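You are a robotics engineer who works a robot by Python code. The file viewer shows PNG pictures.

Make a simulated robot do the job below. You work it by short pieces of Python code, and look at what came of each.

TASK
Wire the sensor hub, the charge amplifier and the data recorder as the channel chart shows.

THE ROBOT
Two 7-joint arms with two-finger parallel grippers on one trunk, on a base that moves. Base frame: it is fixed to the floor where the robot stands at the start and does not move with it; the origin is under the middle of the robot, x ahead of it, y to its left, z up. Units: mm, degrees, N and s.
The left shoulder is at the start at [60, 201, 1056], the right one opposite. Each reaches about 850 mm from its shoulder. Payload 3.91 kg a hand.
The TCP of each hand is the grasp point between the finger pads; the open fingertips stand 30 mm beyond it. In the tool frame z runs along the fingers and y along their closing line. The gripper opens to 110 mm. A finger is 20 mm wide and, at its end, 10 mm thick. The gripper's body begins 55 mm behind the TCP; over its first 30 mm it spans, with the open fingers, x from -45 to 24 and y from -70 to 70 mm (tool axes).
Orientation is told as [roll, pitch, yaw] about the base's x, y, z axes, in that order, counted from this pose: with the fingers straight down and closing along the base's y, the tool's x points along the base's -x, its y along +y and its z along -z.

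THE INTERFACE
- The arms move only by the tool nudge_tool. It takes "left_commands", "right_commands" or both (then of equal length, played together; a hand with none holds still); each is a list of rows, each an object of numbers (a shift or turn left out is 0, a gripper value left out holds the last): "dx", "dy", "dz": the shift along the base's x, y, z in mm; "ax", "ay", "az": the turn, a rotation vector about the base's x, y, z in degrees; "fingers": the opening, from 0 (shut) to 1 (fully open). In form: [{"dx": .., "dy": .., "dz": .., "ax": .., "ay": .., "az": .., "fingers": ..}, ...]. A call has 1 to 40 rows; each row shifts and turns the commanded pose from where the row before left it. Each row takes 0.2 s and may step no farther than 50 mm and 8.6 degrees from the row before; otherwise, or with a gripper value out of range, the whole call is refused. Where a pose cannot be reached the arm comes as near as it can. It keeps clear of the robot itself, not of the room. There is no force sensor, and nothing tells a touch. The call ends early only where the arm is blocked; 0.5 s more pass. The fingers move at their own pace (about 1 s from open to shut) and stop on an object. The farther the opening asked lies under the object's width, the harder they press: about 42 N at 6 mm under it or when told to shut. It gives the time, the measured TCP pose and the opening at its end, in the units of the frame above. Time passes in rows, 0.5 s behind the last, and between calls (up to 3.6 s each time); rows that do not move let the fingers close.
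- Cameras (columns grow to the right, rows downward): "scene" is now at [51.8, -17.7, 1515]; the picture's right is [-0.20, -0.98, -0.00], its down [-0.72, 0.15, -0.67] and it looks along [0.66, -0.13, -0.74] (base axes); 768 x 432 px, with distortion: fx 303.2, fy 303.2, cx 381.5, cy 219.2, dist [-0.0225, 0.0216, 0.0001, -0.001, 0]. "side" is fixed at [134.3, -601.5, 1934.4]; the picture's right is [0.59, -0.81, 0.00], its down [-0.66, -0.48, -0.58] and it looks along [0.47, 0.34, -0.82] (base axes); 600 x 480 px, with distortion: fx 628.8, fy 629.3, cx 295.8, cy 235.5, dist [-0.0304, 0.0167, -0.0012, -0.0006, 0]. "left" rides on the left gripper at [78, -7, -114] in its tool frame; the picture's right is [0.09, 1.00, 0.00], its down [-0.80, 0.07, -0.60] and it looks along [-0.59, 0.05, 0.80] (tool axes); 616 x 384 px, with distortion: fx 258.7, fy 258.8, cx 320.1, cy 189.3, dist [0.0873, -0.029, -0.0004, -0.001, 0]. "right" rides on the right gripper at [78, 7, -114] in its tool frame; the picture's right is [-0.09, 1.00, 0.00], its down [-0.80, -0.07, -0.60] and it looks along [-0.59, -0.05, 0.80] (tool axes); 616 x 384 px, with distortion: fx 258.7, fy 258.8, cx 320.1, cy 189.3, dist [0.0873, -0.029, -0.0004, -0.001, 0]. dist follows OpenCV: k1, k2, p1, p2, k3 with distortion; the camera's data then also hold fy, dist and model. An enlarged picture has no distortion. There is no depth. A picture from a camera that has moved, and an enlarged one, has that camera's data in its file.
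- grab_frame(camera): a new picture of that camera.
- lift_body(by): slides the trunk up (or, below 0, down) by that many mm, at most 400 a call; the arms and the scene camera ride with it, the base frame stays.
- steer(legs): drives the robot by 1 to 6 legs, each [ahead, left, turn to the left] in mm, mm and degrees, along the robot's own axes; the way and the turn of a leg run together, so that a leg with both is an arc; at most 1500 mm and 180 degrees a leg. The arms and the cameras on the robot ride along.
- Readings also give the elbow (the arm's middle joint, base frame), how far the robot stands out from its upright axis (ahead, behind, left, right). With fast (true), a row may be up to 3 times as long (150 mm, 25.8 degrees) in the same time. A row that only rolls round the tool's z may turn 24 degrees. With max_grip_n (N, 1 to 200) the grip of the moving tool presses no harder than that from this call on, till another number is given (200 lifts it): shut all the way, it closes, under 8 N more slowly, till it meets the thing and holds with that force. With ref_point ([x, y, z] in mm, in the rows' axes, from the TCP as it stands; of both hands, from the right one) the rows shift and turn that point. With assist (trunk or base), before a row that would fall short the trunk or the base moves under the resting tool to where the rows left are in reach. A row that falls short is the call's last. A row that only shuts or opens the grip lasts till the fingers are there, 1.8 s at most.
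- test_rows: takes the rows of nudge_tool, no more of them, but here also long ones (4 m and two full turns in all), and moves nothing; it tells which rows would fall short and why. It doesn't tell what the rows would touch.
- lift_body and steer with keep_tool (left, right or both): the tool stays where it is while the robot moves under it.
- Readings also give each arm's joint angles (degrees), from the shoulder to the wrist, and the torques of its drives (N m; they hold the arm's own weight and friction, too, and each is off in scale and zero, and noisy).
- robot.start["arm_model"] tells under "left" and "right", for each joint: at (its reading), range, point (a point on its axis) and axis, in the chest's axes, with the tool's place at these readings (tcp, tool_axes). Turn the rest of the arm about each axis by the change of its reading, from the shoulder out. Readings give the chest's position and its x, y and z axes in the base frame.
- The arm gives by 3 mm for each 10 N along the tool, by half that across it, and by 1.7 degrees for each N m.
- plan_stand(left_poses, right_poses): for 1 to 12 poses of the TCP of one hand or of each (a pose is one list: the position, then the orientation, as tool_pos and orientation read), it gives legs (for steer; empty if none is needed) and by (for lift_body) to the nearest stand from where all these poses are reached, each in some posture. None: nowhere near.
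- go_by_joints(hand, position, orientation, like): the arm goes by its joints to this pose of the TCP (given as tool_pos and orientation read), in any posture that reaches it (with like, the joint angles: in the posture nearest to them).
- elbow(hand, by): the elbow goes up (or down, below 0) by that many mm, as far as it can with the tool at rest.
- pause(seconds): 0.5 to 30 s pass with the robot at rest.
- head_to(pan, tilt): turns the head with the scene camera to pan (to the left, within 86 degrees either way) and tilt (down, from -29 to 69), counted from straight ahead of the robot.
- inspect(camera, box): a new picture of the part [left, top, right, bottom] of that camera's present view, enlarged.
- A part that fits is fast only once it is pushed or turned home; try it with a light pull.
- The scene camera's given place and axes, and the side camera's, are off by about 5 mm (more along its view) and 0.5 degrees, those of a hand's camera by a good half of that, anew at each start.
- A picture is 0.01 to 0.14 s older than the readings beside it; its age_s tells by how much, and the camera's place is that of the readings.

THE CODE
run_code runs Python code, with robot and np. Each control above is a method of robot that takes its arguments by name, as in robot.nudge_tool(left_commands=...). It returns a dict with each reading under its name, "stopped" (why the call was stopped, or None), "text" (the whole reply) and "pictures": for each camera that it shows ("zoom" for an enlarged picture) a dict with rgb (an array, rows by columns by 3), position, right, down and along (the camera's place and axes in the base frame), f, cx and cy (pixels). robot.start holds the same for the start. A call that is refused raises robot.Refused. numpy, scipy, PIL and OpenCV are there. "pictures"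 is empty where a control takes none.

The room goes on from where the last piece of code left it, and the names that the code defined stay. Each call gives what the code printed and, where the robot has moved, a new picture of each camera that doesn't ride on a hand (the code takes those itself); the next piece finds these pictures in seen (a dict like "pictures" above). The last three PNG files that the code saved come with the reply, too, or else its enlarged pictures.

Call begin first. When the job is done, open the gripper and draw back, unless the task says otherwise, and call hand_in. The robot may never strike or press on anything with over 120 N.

Request:
begin()

```text
The code runs in /workdir/runs/start0.
time_s: 0.0
left_tool_pos: [440.2, 68.0, 1083.8]
left_orientation: [0.0, 0.1, 0.1]
left_width: 109.8
left_joint angles: [-29.9, 25.8, -2.1, 88.9, -17.3, 75.6, 33.8]
left_joint torques: [-5.12, -10.93, 1.74, -7.71, 0.06, 0.0, -0.14]
left_elbow: [188.3, 239.5, 1366.6]
right_tool_pos: [272.6, -523.6, 1144.4]
right_orientation: [-0.1, 0.1, -0.1]
right_width: 110.0
right_joint angles: [39.0, -2.9, -4.5, 83.6, -14.7, 85.3, -44.1]
right_joint torques: [-1.54, -6.57, 1.91, -6.2, -0.01, 0.12, 0.02]
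right_elbow: [46.5, -306.8, 1374.5]
trunk travel left (down, up): [-500.0, 90.0]
robot x, y, heading: [1.6, -1.3, -0.0]
stands out: [492.0, 287.0, 305.0, 594.0]
chest position: [1.9, -0.3, 1055.2]
chest axes: [[1.0, 0.0, -0.0013], [0.0, 1.0, 0.0009], [0.0013, -0.0009, 1.0]]
head pan, tilt: [-11.6, 47.6]
at 0 s; pictures: scene, side
```

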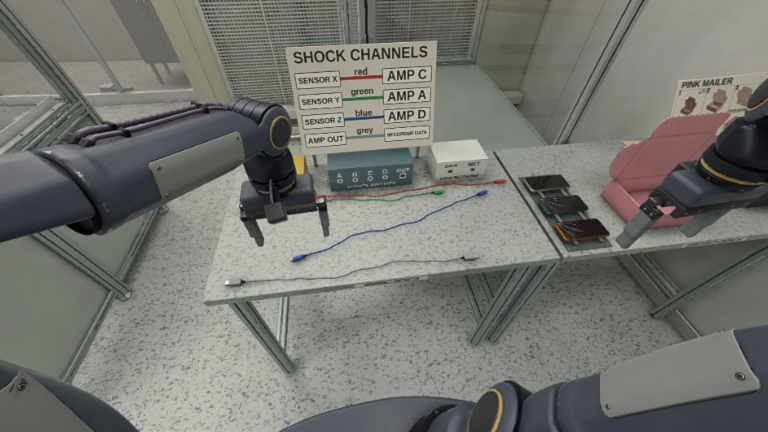

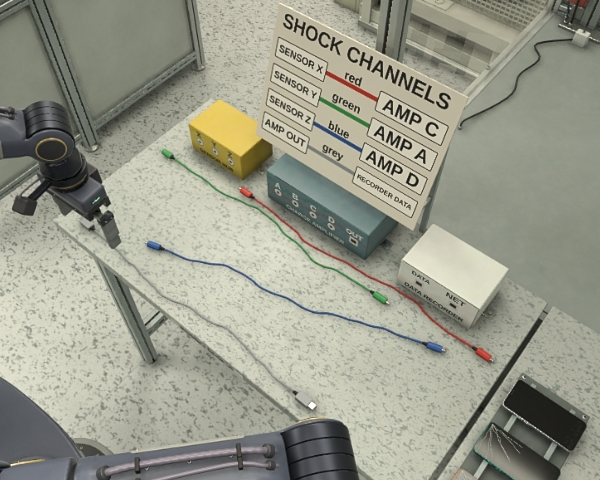

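```python
import json
print({k:(v if k not in('pictures','arm_model','text') else None) for k,v in robot.start.items()})
print(robot.start['arm_model'])
from PIL import Image
def save(p,name):
    Image.fromarray(p['rgb'] if isinstance(p,dict) else p).save(name)
r=robot.inspect(camera='side',box=[170,80,290,200]); save(r['pictures']['zoom'],'a.png')
print({k:v for k,v in r['pictures']['zoom'].items() if k!='rgb'}, r['pictures']['zoom']['rgb'].shape)
r=robot.inspect(camera='side',box=[250,150,410,280]); save(r['pictures']['zoom'],'b.png')
r=robot.inspect(camera='side',box=[360,230,520,380]); save(r['pictures']['zoom'],'c.png')
```

```text
{'stopped': None, 'text': None, 'time_s': 0.0, 'left_tool_pos': [440.2, 68.0, 1083.8], 'left_orientation': [0.0, 0.1, 0.1], 'left_width': 109.8, 'left_joint angles': [-29.9, 25.8, -2.1, 88.9, -17.3, 75.6, 33.8], 'left_joint torques': [-5.12, -10.93, 1.74, -7.71, 0.06, 0.0, -0.14], 'left_elbow': [188.3, 239.5, 1366.6], 'right_tool_pos': [272.6, -523.6, 1144.4], 'right_orientation': [-0.1, 0.1, -0.1], 'right_width': 110.0, 'right_joint angles': [39.0, -2.9, -4.5, 83.6, -14.7, 85.3, -44.1], 'right_joint torques': [-1.54, -6.57, 1.91, -6.2, -0.01, 0.12, 0.02], 'right_elbow': [46.5, -306.8, 1374.5], 'trunk travel left (down, up)': [-500.0, 90.0], 'robot x, y, heading': [1.6, -1.3, -0.0], 'stands out': [492.0, 287.0, 305.0, 594.0], 'chest position': [1.9, -0.3, 1055.2], 'chest axes': [[1.0, 0.0, -0.0013], [0.0, 1.0, 0.0009], [0.0013, -0.0009, 1.0]], 'head pan, tilt': [-11.6, 47.6], 'pictures': None, 'arm_model': None}
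{'left': {'at': [-29.94, 25.84, -2.15, 88.86, -17.26, 75.62, 33.76], 'range': [[-129.0, 129.0], [-84.0, 118.0], [-147.0, 147.0], [2.0, 152.0], [-164.0, 164.0], [-115.0, 115.0], [-172.0, 172.0]], 'point': [[58.9, 147.0, -151.0], [58.7, 202.3, 0.1], [96.9, 213.0, 93.5], [185.9, 237.8, 311.2], [266.4, 184.1, 286.6], [437.3, 69.8, 234.3], [437.4, 69.7, 164.3]], 'axis': [[-0.0012, 0.3437, 0.9391], [0.4995, 0.8138, -0.2972], [-0.3765, -0.1051, -0.9204], [0.4699, 0.8346, -0.2875], [-0.8057, 0.5386, 0.2466], [0.5558, 0.8313, 0.0001], [-0.0016, 0.0009, 1.0]], 'slides': [False, False, False, False, False, False, False], 'tcp': [437.6, 69.6, 29.3], 'tool_axes': [[-1.0, 0.0, -0.0016], [0.0, 1.0, -0.0009], [0.0016, -0.0009, -1.0]]}, 'right': {'at': [38.99, -2.88, -4.48, 83.63, -14.67, 85.27, -44.08], 'range': [[-129.0, 129.0], [-84.0, 118.0], [-147.0, 147.0], [2.0, 152.0], [-164.0, 164.0], [-115.0, 115.0], [-172.0, 172.0]], 'point': [[58.9, -145.4, -150.8], [58.7, -200.5, 0.5], [54.6, -232.1, 96.7], [45.1, -306.0, 321.3], [116.6, -375.2, 313.3], [268.5, -522.3, 296.1], [268.6, -522.3, 226.1]], 'axis': [[0.0012, 0.3421, -0.9397], [0.6289, 0.7304, 0.2667], [-0.0402, -0.312, 0.9492], [0.6876, 0.6807, 0.2528], [0.7161, -0.6933, -0.0807], [0.6957, 0.7184, 0.0004], [0.0016, -0.0009, -1.0]], 'slides': [False, False, False, False, False, False, False], 'tcp': [268.8, -522.5, 91.1], 'tool_axes': [[-1.0, 0.0, -0.0016], [0.0, 1.0, -0.0009], [0.0016, -0.0009, -1.0]]}}
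{'position': array([ 134.3, -601.5, 1934.4]), 'right': array([ 0.5878, -0.809 ,  0.    ]), 'down': array([-0.6604, -0.4798, -0.5776]), 'along': array([ 0.4673,  0.3396, -0.8163]), 'f': 2505.2, 'cx': 562.6, 'cy': 620.1, 'age_s': 0.084} (479, 600, 3)
at 0 s; pictures: a.png, b.png, c.png
```

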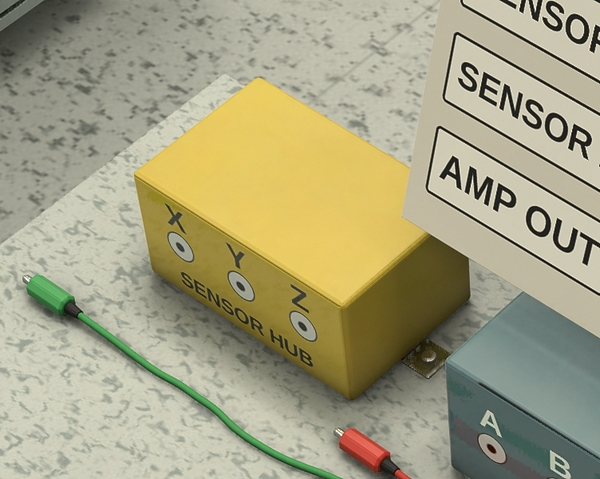

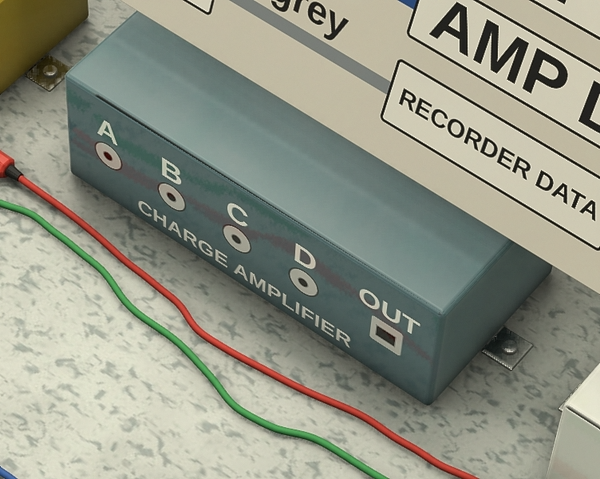

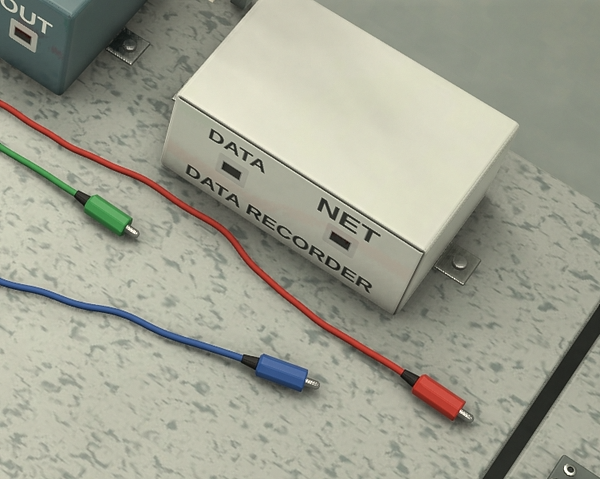

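```python
r=robot.inspect(camera='scene',box=[270,35,500,200]); save(r['pictures']['zoom'],'a.png')
r=robot.inspect(camera='side',box=[270,360,350,430]); save(r['pictures']['zoom'],'b.png')
r=robot.inspect(camera='scene',box=[205,240,325,305]); save(r['pictures']['zoom'],'c.png')
```

```text
at 0 s; pictures: a.png, b.png, c.png
```

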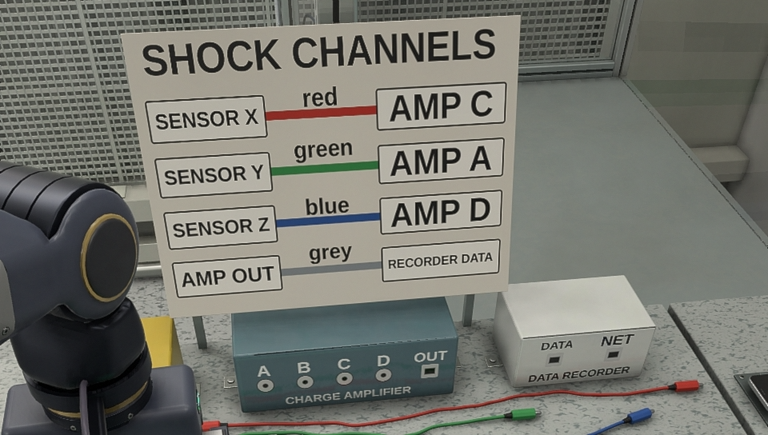

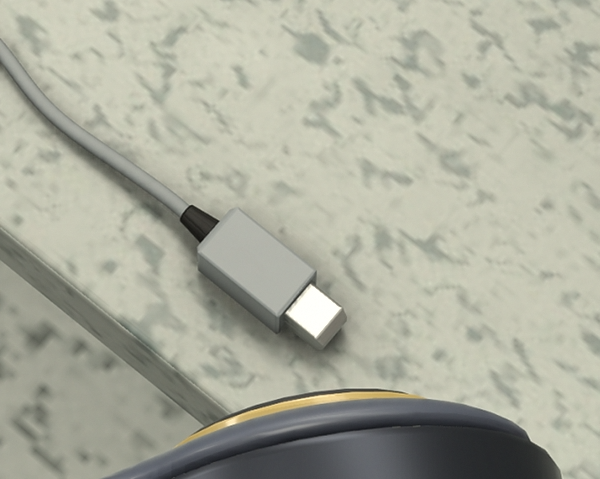

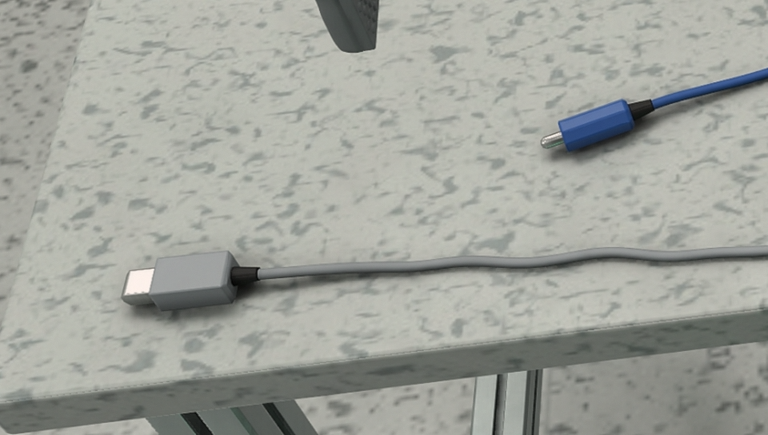

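```python
import cv2, time
from scipy.spatial.transform import Rotation as Rot
np.set_printoptions(precision=2,suppress=True,linewidth=160)
def Kd(p):
    K=np.array([[p['f'],0,p['cx']],[0,p.get('fy',p['f']),p['cy']],[0,0,1.]])
    d=np.array(p.get('dist',[0,0,0,0,0]),float)
    return K,d
def Rc(p):
    M=np.array([p['right'],p['down'],p['along']],float).T
    u,s,vt=np.linalg.svd(M); return u@vt
def ray(p,uv):
    K,d=Kd(p)
    n=cv2.undistortPointsIter(np.array(uv,float).reshape(1,1,2),K,d,None,None,(3,50,1e-9)).ravel()
    v=Rc(p)@np.array([n[0],n[1],1.]); return np.array(p['position'],float),v/np.linalg.norm(v)
def proj(p,X):
    K,d=Kd(p); X=np.array(X,float).reshape(-1,3)
    Xc=(X-np.array(p['position']))@Rc(p)
    uv,_=cv2.projectPoints(Xc,np.zeros(3),np.zeros(3),K,d); return uv.reshape(-1,2).squeeze()
def tri(obs):
    A=np.zeros((3,3));b=np.zeros(3);rs=[ray(p,uv) for p,uv in obs]
    for o,v in rs:
        M=np.eye(3)-np.outer(v,v);A+=M;b+=M@o
    X=np.linalg.solve(A,b)
    return X,[round(float(np.linalg.norm(np.cross(X-o,v))),2) for o,v in rs]
def onz(p,uv,z):
    o,v=ray(p,uv); return o+v*(z-o[2])/v[2]
S=robot.start['pictures']
print({k:v for k,v in S['scene'].items() if k!='rgb'})
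sc,sd=S['scene'],S['side']
for n,a,b in [('red R',(498,181.5),(484,354)),('blue R',(482,193),(436,347)),('green R',(437,192.5),(380,298)),('blue L',(298,258),(153,245)),('grey R',(470,258),(305,400)),('A',(340,180),(277.5,192)),('D',(385,177),(331,225.5)),('OUT',(403,175.5),(353.5,241)),('DATA',(451,171.5),(418.5,283.5)),('NET',(471,169.5),(453,305.5))]:
    print(n,tri([(sc,a),(sd,b)]))
r=robot.grab_frame(camera='left'); print(r['text']); save(r['pictures']['left'],'a.png')
print({k:v for k,v in r['pictures']['left'].items() if k!='rgb'})
r=robot.grab_frame(camera='right'); save(r['pictures']['right'],'b.png')
```

```text
{'position': array([  51.8,  -17.7, 1515. ]), 'right': array([-0.2 , -0.98, -0.  ]), 'down': array([-0.72,  0.15, -0.67]), 'along': array([ 0.66, -0.13, -0.74]), 'f': 303.2, 'cx': 381.5, 'cy': 219.2, 'fy': 303.2, 'dist': array([-0.02,  0.02,  0.  , -0.  ,  0.  ]), 'model': 'radial', 'age_s': 0.039}
red R (array([ 772.41, -592.54,  805.8 ]), [5.13, 5.13])
blue R (array([ 728.43, -509.93,  806.88]), [3.53, 3.53])
green R (array([ 761.47, -360.94,  804.34]), [5.86, 5.86])
blue L (array([583.57, 112.46, 801.  ]), [5.49, 5.49])
grey R (array([ 489.21, -365.02,  801.97]), [0.6, 0.6])
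A (array([832.82, -42.21, 852.97]), [8.34, 8.34])
D (array([ 826.37, -191.54,  848.87]), [5.29, 5.29])
OUT (array([ 820.41, -252.93,  849.86]), [5.48, 5.48])
DATA (array([ 805.44, -417.78,  854.31]), [3.62, 3.62])
NET (array([ 808.49, -495.79,  846.29]), [5.73, 5.73])
taken
{'position': array([ 361.8,   60.8, 1198.9]), 'right': array([-0.09,  1.  ,  0.  ]), 'down': array([0.8 , 0.07, 0.59]), 'along': array([ 0.59,  0.05, -0.8 ]), 'f': 258.7, 'cx': 320.1, 'cy': 189.3, 'fy': 258.8, 'dist': array([ 0.09, -0.03, -0.  , -0.  ,  0.  ]), 'model': 'radial', 'age_s': 0.045}
at 0 s; pictures: a.png, b.png
```

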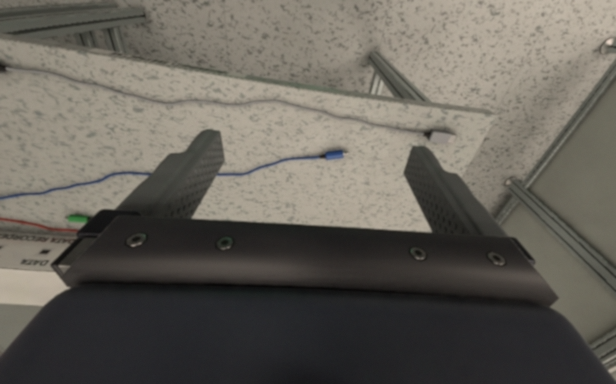

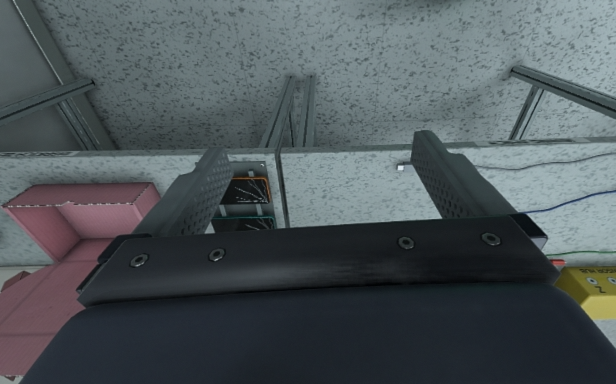

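```python
np.set_printoptions(precision=4,suppress=True,linewidth=160)
print({k:v for k,v in S['scene'].items() if k!='rgb'})
r=robot.head_to(pan=0,tilt=69); print(r['text'])
```

```text
{'position': array([  51.8,  -17.7, 1515. ]), 'right': array([-0.2007, -0.9797, -0.0006]), 'down': array([-0.7246,  0.1488, -0.6729]), 'along': array([ 0.6593, -0.1346, -0.7397]), 'f': 303.2, 'cx': 381.5, 'cy': 219.2, 'fy': 303.2, 'dist': array([-0.0225,  0.0216,  0.0001, -0.001 ,  0.    ]), 'model': 'radial', 'age_s': 0.039}
time_s: 1.2
left_tool_pos: [440.5, 68.3, 1084.1]
left_orientation: [0.1, 0.1, 0.1]
left_width: 109.8
left_joint angles: [-29.9, 25.9, -2.2, 88.7, -17.3, 75.8, 33.7]
left_joint torques: [-5.12, -11.01, 1.75, -7.66, 0.04, -0.02, -0.13]
left_elbow: [188.3, 239.5, 1366.6]
right_tool_pos: [273.0, -523.4, 1144.5]
right_orientation: [0.0, 0.1, -0.1]
right_width: 110.0
right_joint angles: [39.0, -2.8, -4.4, 83.6, -14.7, 85.4, -44.0]
right_joint torques: [-1.44, -6.62, 2.08, -6.04, -0.01, 0.15, 0.03]
right_elbow: [46.5, -306.8, 1374.5]
trunk travel left (down, up): [-500.0, 90.0]
robot x, y, heading: [1.6, -1.3, -0.0]
stands out: [493.0, 287.0, 305.0, 594.0]
chest position: [1.9, -0.3, 1055.2]
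chest axes: [[1.0, 0.0, -0.0013], [0.0, 1.0, 0.0009], [0.0013, -0.0009, 1.0]]
head pan, tilt: [0.1, 68.7]
at 1 s; pictures: scene, side
```

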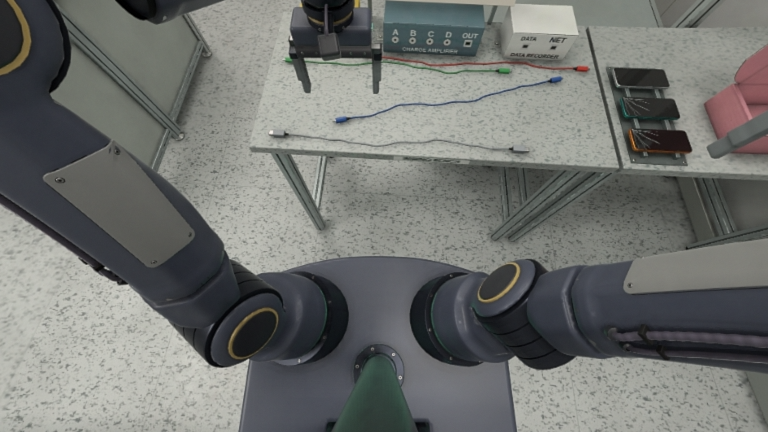

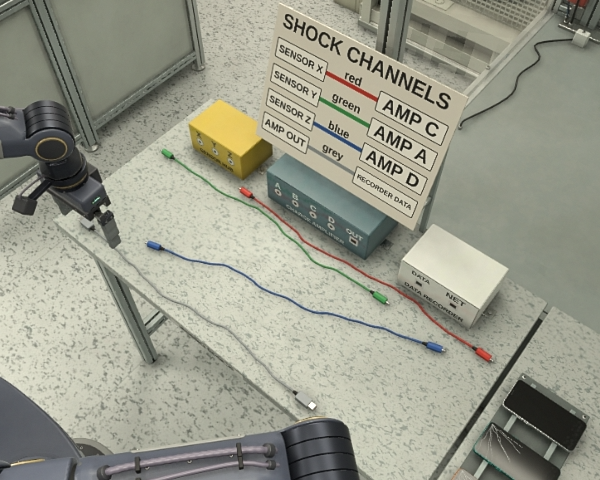

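```python
np.set_printoptions(precision=1,suppress=True,linewidth=160)
sc=seen['scene']; sd=seen['side']
print(sc['position'])
for n,uv,z in [('legL',(321,228),0),('legR',(497,240),0),('edgeL',(251,148),797),('edgeR',(618,168),797),('plate',(380,257),880),('plate',(380,257),800)]:
    print(n,onz(sc,uv,z))
print(tri([(sc,(251,148)),(sd,(53,218))]), tri([(sc,(321,228)),(sd,(152,360))]))
for z in (700,800,850,900): print(z,onz(sd,(70,425),z),onz(sd,(0,379),z))
s0=robot.start['pictures']['scene']
print('chart BL',tri([(s0,(303,154)),(sd,(257,135))]),'BR',tri([(s0,(433,145)),(sd,(413,231))]),'TL',tri([(s0,(286,47)),(sd,(280,3))]),'TR',tri([(s0,(437,41)),(sd,(467,96))]))
print('amp top FR',tri([(sc,(483,25)),(sd,(370,236))]),'FL',tri([(sc,(383,23)),(sd,(267,171))]))
r=robot.inspect(camera='side',box=[0,330,190,480]); save(r['pictures']['zoom'],'b.png')
```

```text
[  29.2   -1.2 1489.2]
legL [558.4 316.1   0. ]
legR [ 493.5 -594.3    0. ]
edgeL [504.6 353.  797. ]
edgeR [ 443.8 -624.9  797. ]
plate [182.5   2.6 880. ]
plate [202.7   3.1 800. ]
(array([504.2, 352. , 793.4]), [3.12, 3.12]) (array([573.2, 325.3, -62.4]), [7.78, 7.78])
700 [202.4   3.9 700. ] [182.4 194.9 700. ]
800 [196.9 -45.1 800. ] [178.5 130.4 800. ]
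850 [194.1 -69.7 850. ] [176.6  98.1 850. ]
900 [191.3 -94.2 900. ] [174.6  65.9 900. ]
chart BL (array([892.3,  60. , 926.8]), [12.38, 12.38]) BR (array([ 857.5, -361.1,  932.6]), [5.45, 5.45]) TL (array([ 972.8,   49.6, 1219. ]), [9.71, 9.71]) TR (array([ 944.2, -363.9, 1220.5]), [4.89, 4.89])
amp top FR (array([ 821.9, -285.9,  903.3]), [11.0, 11.0]) FL (array([837.9,  -9.9, 898.6]), [9.46, 9.46])
at 1 s; pictures: b.png
```

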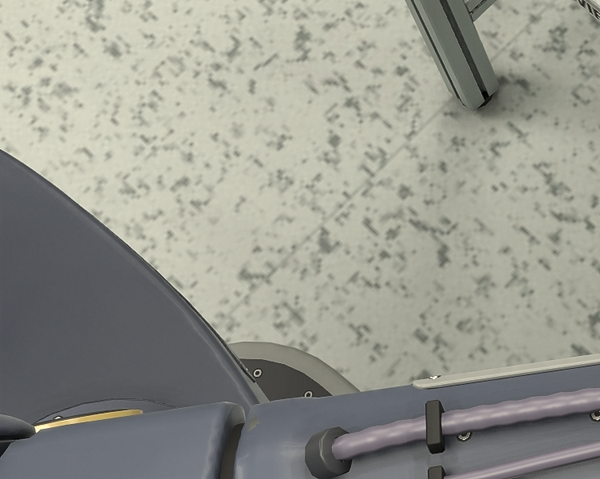

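```python
r=robot.steer(legs=[[0,-110,-3.5],[200,0,0]]); print(r['text'])
r=robot.head_to(pan=0,tilt=55)
```

```text
time_s: 4.0
left_tool_pos: [645.2, -80.9, 1082.9]
left_orientation: [0.0, 0.1, -3.3]
left_width: 109.8
left_joint angles: [-29.9, 26.0, -2.2, 88.7, -17.3, 75.7, 33.7]
left_joint torques: [-5.39, -11.66, 1.79, -7.34, 0.07, 0.04, -0.09]
left_elbow: [401.0, 102.9, 1366.9]
right_tool_pos: [441.0, -661.6, 1146.4]
right_orientation: [0.1, 0.1, -3.3]
right_width: 110.0
right_joint angles: [38.9, -2.8, -4.4, 83.5, -14.7, 85.4, -44.0]
right_joint torques: [-1.49, -7.12, 1.76, -5.77, -0.01, 0.23, -0.03]
right_elbow: [228.3, -431.8, 1376.0]
trunk travel left (down, up): [-500.0, 90.0]
robot x, y, heading: [201.7, -122.3, -3.3]
stands out: [494.0, 287.0, 304.0, 594.0]
chest position: [200.6, -123.3, 1055.2]
chest axes: [[0.9983, -0.0583, -0.0017], [0.0583, 0.9983, 0.0009], [0.0016, -0.001, 1.0]]
head pan, tilt: [0.1, 68.7]
at 5 s; pictures: scene, side
```

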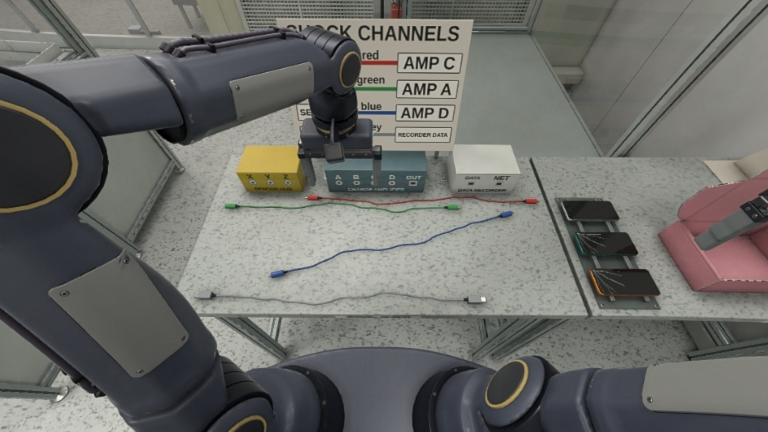

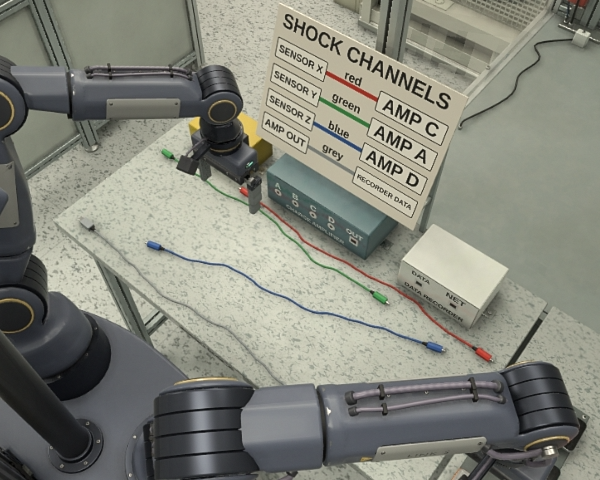

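```python
R0=np.diag([-1.,1,-1])
def RPY(r,p,y): return Rot.from_euler('xyz',[r,p,y],degrees=True).as_matrix()@R0
def toRPY(R): return Rot.from_matrix(R@R0).as_euler('xyz',degrees=True)
ST={}
def upd(r):
    for k,v in r.items():
        if k not in('pictures','text'): ST[k]=v
    if r.get('stopped'): print('STOPPED:',r['stopped'])
    return r
upd(r)
def pose(h): return np.array(ST[h+'_tool_pos'],float),RPY(*ST[h+'_orientation'])
def mkrows(p0,Ra,p1,Rb,step=30,astep=7,fingers=None,n=None):
    d=np.array(p1,float)-p0; rv=Rot.from_matrix(Rb@Ra.T).as_rotvec(degrees=True)
    if n is None: n=max(1,int(np.ceil(np.linalg.norm(d)/step)),int(np.ceil(np.linalg.norm(rv)/astep)))
    rows=[]
    for i in range(n):
        row=dict(dx=d[0]/n,dy=d[1]/n,dz=d[2]/n,ax=rv[0]/n,ay=rv[1]/n,az=rv[2]/n)
        row={k:float(v) for k,v in row.items()}
        if fingers is not None: row['fingers']=float(fingers)
        rows.append(row)
    return rows
def show(h):
    print(h,'pos',ST[h+'_tool_pos'],'ori',ST[h+'_orientation'],'w',ST[h+'_width'],'q',ST[h+'_joint angles'],'elb',ST[h+'_elbow'])
def move(h,p=None,R=None,step=30,astep=7,fingers=None,test=False,quiet=False,**kw):
    p0,Ra=pose(h)
    if p is None:p=p0
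    if R is None:R=Ra
    rows=mkrows(p0,Ra,p,R,step,astep,fingers)
    if test:
        t=robot.test_rows(**{h+'_commands':rows}); print(t['text']); return t
    for i in range(0,len(rows),40):
        r=upd(robot.nudge_tool(**{h+'_commands':rows[i:i+40]},**kw))
        if r.get('stopped'): print(r['text']); break
    if not quiet: show(h)
    return r
def nud(h,d=(0,0,0),a=(0,0,0),n=1,fingers=None,quiet=False,**kw):
    row=dict(dx=d[0]/n,dy=d[1]/n,dz=d[2]/n,ax=a[0]/n,ay=a[1]/n,az=a[2]/n); row={k:float(v) for k,v in row.items()}
    if fingers is not None: row['fingers']=float(fingers)
    r=upd(robot.nudge_tool(**{h+'_commands':[row]*n},**kw))
    if not quiet: show(h)
    return r
def grab(c):
    r=robot.grab_frame(camera=c); p=r['pictures'][c]; p['cam']=c
    if c in('left','right'): p['tool']=pose(c)
    return p
def zoom(c,box):
    r=robot.inspect(camera=c,box=[int(round(x)) for x in box]); p=r['pictures']['zoom']; p['cam']=c
    if c in('left','right'): p['tool']=pose(c)
    return p
move('left',[700,-110,930],RPY(0,-30,-3.4),test=True)
r=move('left',[700,-110,930],RPY(0,-30,-3.4)); print(r['text'], r['pictures'].keys())
p=grab('left'); save(p,'a.png')
```

```text
every row is in reach
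left pos [699.9, -110.0, 932.3] ori [0.4, -29.9, -3.8] w 109.8 q [-44.8, 41.6, -23.6, 109.3, -50.1, 19.6, 69.5] elb [428.3, 5.6, 1347.5]
time_s: 7.4
left_tool_pos: [699.9, -110.0, 932.3]
left_orientation: [0.4, -29.9, -3.8]
left_width: 109.8
left_joint angles: [-44.8, 41.6, -23.6, 109.3, -50.1, 19.6, 69.5]
left_joint torques: [-4.93, -12.6, 0.02, -6.1, -0.13, -0.25, -0.16]
left_elbow: [428.3, 5.6, 1347.5]
right_tool_pos: [439.7, -660.0, 1145.5]
right_orientation: [0.1, 0.1, -3.3]
right_width: 110.0
right_joint angles: [38.9, -2.8, -4.4, 83.6, -14.7, 85.4, -44.0]
right_joint torques: [-1.55, -6.56, 1.97, -5.86, -0.02, 0.1, 0.02]
right_elbow: [228.3, -431.8, 1376.0]
left joints allow a turn about the tool's z of: [260.0, -200.0]
trunk travel left (down, up): [-500.0, 90.0]
robot x, y, heading: [201.5, -122.3, -3.3]
stands out: [524.0, 287.0, 298.0, 594.0]
chest position: [201.0, -123.1, 1055.7]
chest axes: [[0.9983, -0.0584, -0.0013], [0.0584, 0.9983, 0.0011], [0.0012, -0.0011, 1.0]]
head pan, tilt: [0.1, 54.9] dict_keys([])
at 7 s; pictures: scene, side, a.png
```

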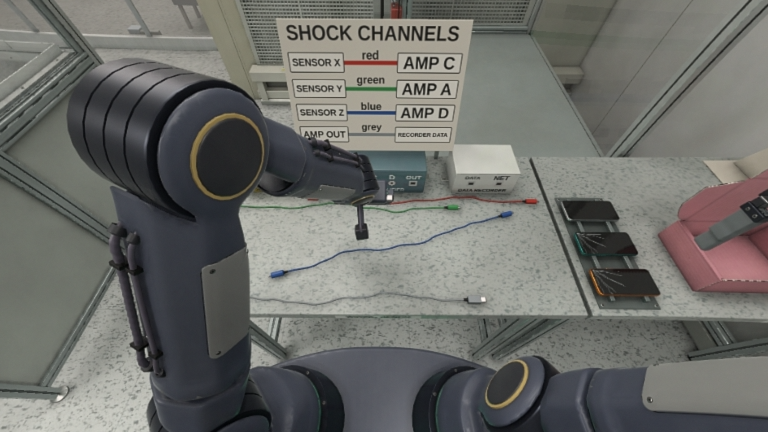

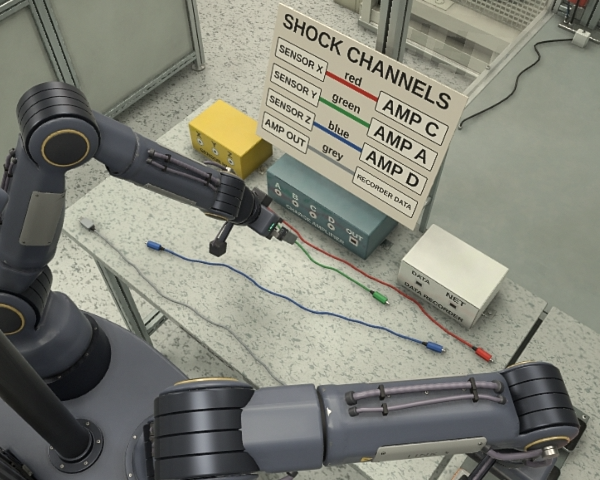

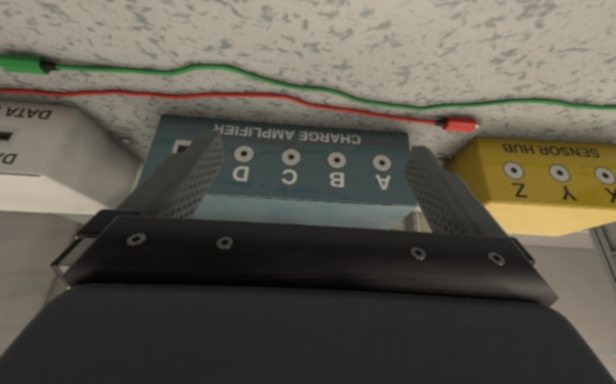

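```python
def zat(c,uv,w=103):
    W,H={'left':(616,384),'right':(616,384),'scene':(768,432),'side':(600,480)}[c]
    h=w*H/W
    u=min(max(uv[0],w/2),W-w/2); v=min(max(uv[1],h/2),H-h/2)
    return zoom(c,[u-w/2,v-h/2,u+w/2,v+h/2])
z=zat('left',(314,158)); save(z,'a.png'); print({k:v for k,v in z.items() if k!='rgb'},z['rgb'].shape)
z=zat('left',(456,125)); save(z,'b.png')
z=zat('scene',(413,183),60); save(z,'c.png')
```

```text
{'position': array([ 575. , -108.9,  992.3]), 'right': array([-0.,  1., -0.]), 'down': array([0.4, 0. , 0.9]), 'along': array([ 0.9, -0. , -0.4]), 'f': 1537.5, 'cx': 343.5, 'cy': 377.3, 'age_s': 0.05, 'cam': 'left', 'tool': (array([ 699.9, -110. ,  932.3]), array([[-0.9,  0.1,  0.5],
       [ 0.1,  1. , -0. ],
       [-0.5,  0. , -0.9]]))} (385, 616, 3)
at 7 s; pictures: a.png, b.png, c.png
```

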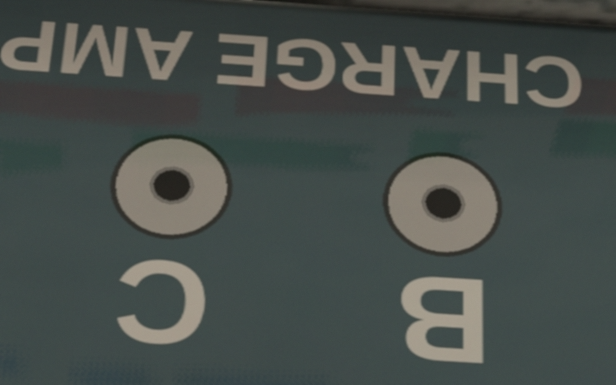

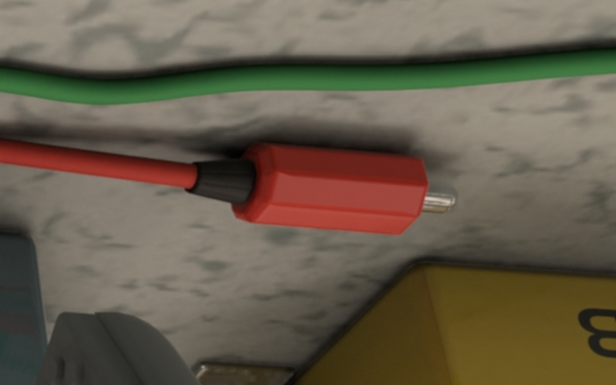

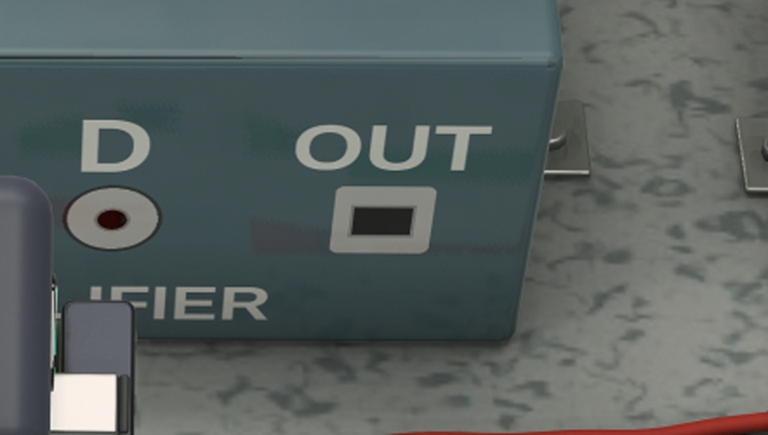

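```python
def find_ring(z,uv0=None,dbg=False):
    g=cv2.cvtColor(z['rgb'],cv2.COLOR_RGB2GRAY).astype(np.float32)
    g=cv2.GaussianBlur(g,(0,0),0.8)
    H,W=g.shape
    if uv0 is None: uv0=(W/2,H/2)
    best=None
    lo,hi=np.percentile(g,0.1),np.percentile(g,99.5)
    for t in np.linspace(0.2,0.6,5):
        m=(g<lo+t*(hi-lo)).astype(np.uint8)
        cs,_=cv2.findContours(m,cv2.RETR_LIST,cv2.CHAIN_APPROX_NONE)
        for c in cs:
            if len(c)<20: continue
            (x,y),(a,b),an=cv2.fitEllipse(c)
            A=cv2.contourArea(c)
            if not(60<A<9000) or max(a,b)>3*min(a,b): continue
            if abs(A/(np.pi*a*b/4)-1)>0.04: continue
            if not(0<=x<W and 0<=y<H): continue
            # ring brightness at 2x
            th=np.linspace(0,2*np.pi,36,endpoint=False);ca,sa=np.cos(np.radians(an)),np.sin(np.radians(an))
            def samp(k):
                ex,ey=k*a/2*np.cos(th),k*b/2*np.sin(th)
                return cv2.remap(g,(x+ca*ex-sa*ey).astype(np.float32)[None],(y+sa*ex+ca*ey).astype(np.float32)[None],cv2.INTER_LINEAR).ravel()
            s2=np.r_[samp(1.7),samp(2.2)];s0=samp(0.5)
            if s2.min()-s0.max()<35 or s2.std()>0.12*s2.mean(): continue
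            d=np.hypot(x-uv0[0],y-uv0[1])
            lev=abs(lo+t*(hi-lo)-(0.35*s2.mean()+0.65*s0.mean()))
            sc_=d//8*1000+lev
            if best is None or sc_<best[0]: best=(sc_,x,y,a,b)
    return None if best is None else np.array(best[1:])
SOCK={'X':[852,205,850],'Y':[850,155,850],'Z':[847,105,850],'A':[833,-42,850],'B':[830,-92,850],'C':[827,-142,850],'D':[824,-192,850]}
p=grab('left')
for n,uv in {'X':(604,175),'Y':(559,173),'Z':(514,170),'A':(381,162),'B':(337,159),'C':(291,156),'D':(244,153)}.items():
    o,v=ray(p,uv); nrm=np.array([.998,-.06,0]); X=o+v*((np.array([830,-92,850])-o)@nrm)/(v@nrm); SOCK[n]=X; print(n,X)
OBS=[]
def survey(h,names,tol=60):
    p=grab(h); out=[]
    for n in names:
        uv=proj(p,SOCK[n])
        if not(15<uv[0]<600 and 12<uv[1]<225): continue
        z=zat(h,uv); u0=proj(z,SOCK[n]); e=find_ring(z,u0)
        if e is None or np.linalg.norm(e[:2]-u0)>tol: out.append((n,None)); continue
        OBS.append((h,n,{k:v for k,v in z.items() if k!='rgb'},e)); out.append((n,np.round(e[:2]-u0).tolist()))
    print(out); return p
survey('left','XYZABCD')
ims=[]
for P,o in [([720,20,930],(0,-30,-3.4)),([730,150,930],(0,-20,-3.4)),([770,140,900],(0,0,-3.4)),([750,-110,900],(0,0,-3.4))]:
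    move('left',P,RPY(*o)); ims.append(survey('left','XYZABCD',100)['rgb'])
save(np.vstack([np.hstack(ims[:2]),np.hstack(ims[2:])]),'a.png')
```

```text
X [848.2 210.7 840.1]
Y [845.1 159.4 841.3]
Z [842.1 109.1 841. ]
A [833.  -42.  841.7]
B [830.  -92.3 841.8]
C [ 826.9 -144.2  842.2]
D [ 823.8 -195.6  843. ]
[('Y', [5.0, -1.0]), ('Z', [-1.0, 1.0]), ('A', [6.0, 4.0]), ('B', [-1.0, 5.0]), ('C', [0.0, 5.0]), ('D', [-1.0, 3.0])]
left pos [720.5, 20.9, 928.6] ori [-0.3, -30.2, -3.0] w 109.8 q [-26.2, 32.3, -23.8, 114.4, -53.1, 11.4, 54.0] elb [433.0, 91.9, 1347.5]
[('X', [-3.0, 7.0]), ('Y', [-8.0, 3.0]), ('Z', [-17.0, 5.0]), ('A', [-17.0, 8.0]), ('B', None), ('C', [-29.0, 8.0]), ('D', [-33.0, 6.0])]
left pos [728.2, 150.0, 931.8] ori [-0.1, -19.9, -3.4] w 109.8 q [12.0, 26.5, 1.8, 104.0, -32.6, 29.5, 11.6] elb [427.4, 198.0, 1329.4]
[('X', [-28.0, 5.0]), ('Y', [-32.0, 1.0]), ('Z', [-43.0, 3.0]), ('A', [-44.0, 5.0]), ('B', [-55.0, 6.0]), ('C', [-58.0, 5.0])]
left pos [772.2, 140.8, 898.5] ori [0.3, 0.1, -3.4] w 109.8 q [10.2, 44.2, 3.5, 77.9, -26.9, 58.1, 6.6] elb [509.8, 185.9, 1270.1]
[('X', [-26.0, -2.0]), ('Y', [-35.0, -6.0]), ('Z', [-50.0, -3.0]), ('A', [-62.0, 2.0]), ('B', None)]
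left pos [748.3, -112.0, 900.5] ori [0.0, -0.3, -3.4] w 109.8 q [-16.1, 54.6, 4.8, 76.0, -26.9, 58.9, 35.0] elb [533.9, 55.1, 1267.6]
[('A', [26.0, -9.0]), ('B', [16.0, -7.0]), ('C', [14.0, -7.0]), ('D', [10.0, -9.0])]
at 14 s; pictures: scene, side, a.png
```

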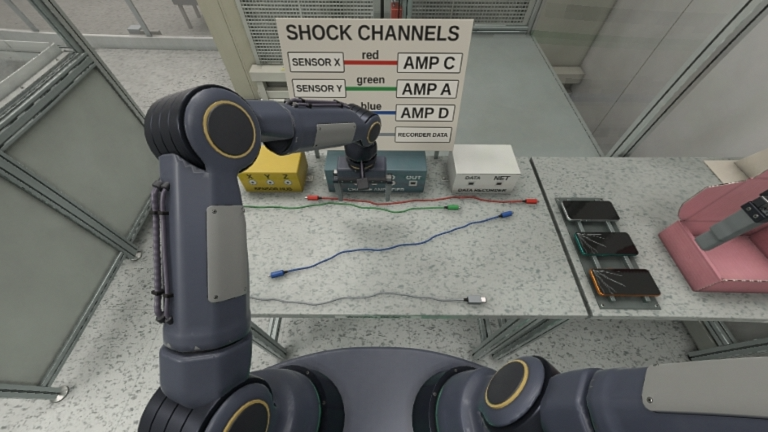

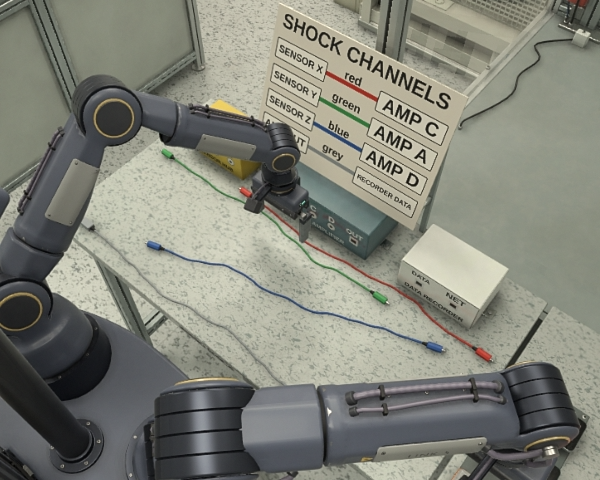

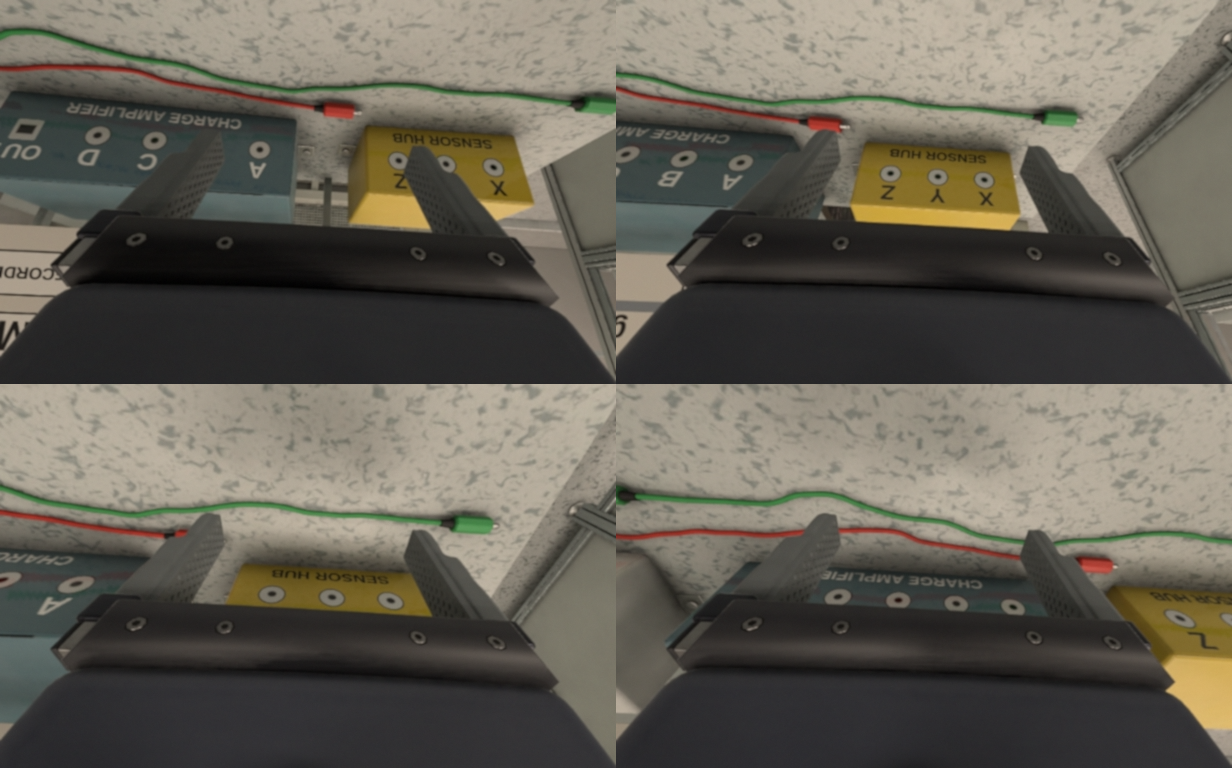

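```python
from scipy.optimize import least_squares
def BA(verbose=True):
    names=sorted({o[1] for o in OBS}); hs=sorted({o[0] for o in OBS})
    def cam(z,c):
        Rt=z['tool'][1]; q=dict(z); q['position']=np.array(z['position'])+Rt@c[:3]
        dR=Rot.from_rotvec(Rt@c[3:],degrees=True).as_matrix()
        for k in('right','down','along'): q[k]=dR@np.array(z[k])
        return q
    def res(x):
        P={n:x[3*i:3*i+3] for i,n in enumerate(names)}; C={h:x[3*len(names)+6*i:3*len(names)+6*i+6] for i,h in enumerate(hs)}
        out=[]
        for h,n,z,e in OBS:
            q=cam(z,C[h]); d=(P[n]-q['position'])@q['along']
            out+=list((proj(q,P[n])-e[:2])*d/z['f']/0.4)
        for h in hs: out+=list(C[h][:3]/2.5)+list(C[h][3:]/0.3)
        return np.array(out)
    x0=np.r_[np.concatenate([SOCK[n] for n in names]),np.zeros(6*len(hs))]
    s=least_squares(res,x0,loss='soft_l1',f_scale=2)
    sg=np.sqrt(np.diag(np.linalg.inv(s.jac.T@s.jac)))
    for i,n in enumerate(names):
        SOCK[n]=s.x[3*i:3*i+3]
        if verbose: print(n,SOCK[n],sg[3*i:3*i+3])
    for i,h in enumerate(hs):
        j=3*len(names)+6*i; CAL[h]=s.x[j:j+6]; print(h,np.round(CAL[h],2).tolist(),np.round(sg[j:j+6],2).tolist())
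    rr=s.fun[:2*len(OBS)].reshape(-1,2)*0.4; print('rms mm',np.sqrt((rr**2).mean()), 'max',np.abs(rr).max())
    return rr
CAL={'left':np.zeros(6),'right':np.zeros(6)}
rr=BA()
ims=[]
for P,o in [([720,-150,920],(0,-20,35)),([720,-60,920],(0,-20,-40)),([720,60,930],(20,-20,-3)),([720,100,930],(-20,-20,-3)),([740,170,920],(0,-15,-40)),([740,100,920],(0,-15,35))]:
    move('left',P,RPY(*o)); ims.append(survey('left','XYZABCD',100)['rgb'])
rr=BA()
save(np.vstack([np.hstack(ims[:2]),np.hstack(ims[2:4]),np.hstack(ims[4:])]),'a.png')
```

```text
A [825.6 -40.9 846.1] [1.1 2.5 1.3]
B [822.7 -90.8 845.8] [1.  2.6 1.4]
C [ 819.8 -141.1  845.7] [1.  2.5 1.4]
D [ 815.8 -190.7  846.5] [1.  2.6 1.6]
X [840.  204.7 846.6] [1.1 2.6 1.7]
Y [838.  154.6 845.8] [1.  2.5 1.5]
Z [834.9 104.3 845.8] [0.9 2.5 1.5]
left [1.18, -0.25, 2.28, -0.48, -0.18, 0.17] [1.32, 2.49, 0.74, 0.09, 0.27, 0.06]
rms mm 0.3406134351159399 max 1.0090334872604083
left pos [720.2, -148.8, 919.6] ori [-0.1, -19.9, 35.0] w 109.8 q [-40.5, 53.5, -14.3, 86.2, -33.0, 49.0, 90.8] elb [471.1, -31.4, 1306.1]
[('A', [-19.0, 11.0]), ('B', [-21.0, 14.0]), ('C', [-22.0, 19.0]), ('D', None)]
left pos [720.2, -57.6, 919.1] ori [0.0, -19.7, -40.1] w 109.8 q [-0.5, 38.2, 14.9, 102.2, -39.2, 32.1, 3.7] elb [486.3, 153.7, 1303.7]
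[('A', None), ('B', [11.0, 6.0]), ('C', [8.0, 7.0]), ('D', [8.0, 9.0])]
left pos [720.6, 58.6, 931.6] ori [20.2, -20.3, -3.0] w 109.8 q [-23.9, 36.5, -16.3, 106.2, -57.8, 40.4, 58.4] elb [453.4, 82.1, 1340.8]
[('X', [-11.0, 1.0]), ('Y', [-8.0, 3.0]), ('Z', [-8.0, 5.0]), ('A', None), ('B', [-21.0, 21.0])]
left pos [720.6, 97.8, 928.6] ori [-20.4, -19.9, -3.1] w 109.8 q [32.7, 29.8, 24.6, 103.5, -12.8, 31.3, -9.7] elb [423.6, 254.7, 1300.9]
[('X', None), ('Y', [3.0, 6.0]), ('Z', [0.0, 8.0]), ('A', [-7.0, 11.0]), ('B', None), ('C', [-13.0, 14.0]), ('D', [-12.0, 15.0])]
left pos [739.3, 172.0, 919.1] ori [0.0, -14.9, -39.9] w 109.8 q [32.9, 33.7, 23.3, 92.5, -28.9, 44.8, -34.8] elb [439.0, 257.4, 1288.2]
[('X', None), ('Y', [1.0, 2.0]), ('Z', [-1.0, 5.0])]
left pos [739.6, 98.3, 921.3] ori [0.2, -15.2, 34.8] w 109.8 q [-7.1, 35.1, -8.7, 97.6, -38.3, 41.3, 64.4] elb [469.4, 136.8, 1323.6]
[('X', [-16.0, 6.0]), ('Y', [-16.0, 8.0]), ('Z', [-20.0, 10.0]), ('A', [-50.0, 14.0])]
A [829.  -39.7 845.6] [0.4 0.3 0.5]
B [826.2 -89.5 845.8] [0.4 0.4 0.6]
C [ 823.1 -139.6  845.7] [0.4 0.4 0.5]
D [ 820.  -189.8  845.7] [0.7 0.7 0.6]
X [842.2 205.5 846.4] [0.7 0.5 0.7]
Y [839.9 155.7 845.9] [0.4 0.3 0.5]
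Z [837.2 105.6 845.8] [0.4 0.3 0.5]
left [-3.26, 0.61, 2.41, -0.51, 0.29, 0.04] [0.57, 0.46, 0.46, 0.07, 0.12, 0.06]
rms mm 0.4600539934142001 max 1.2073099081849614
at 27 s; pictures: scene, side, a.png
```

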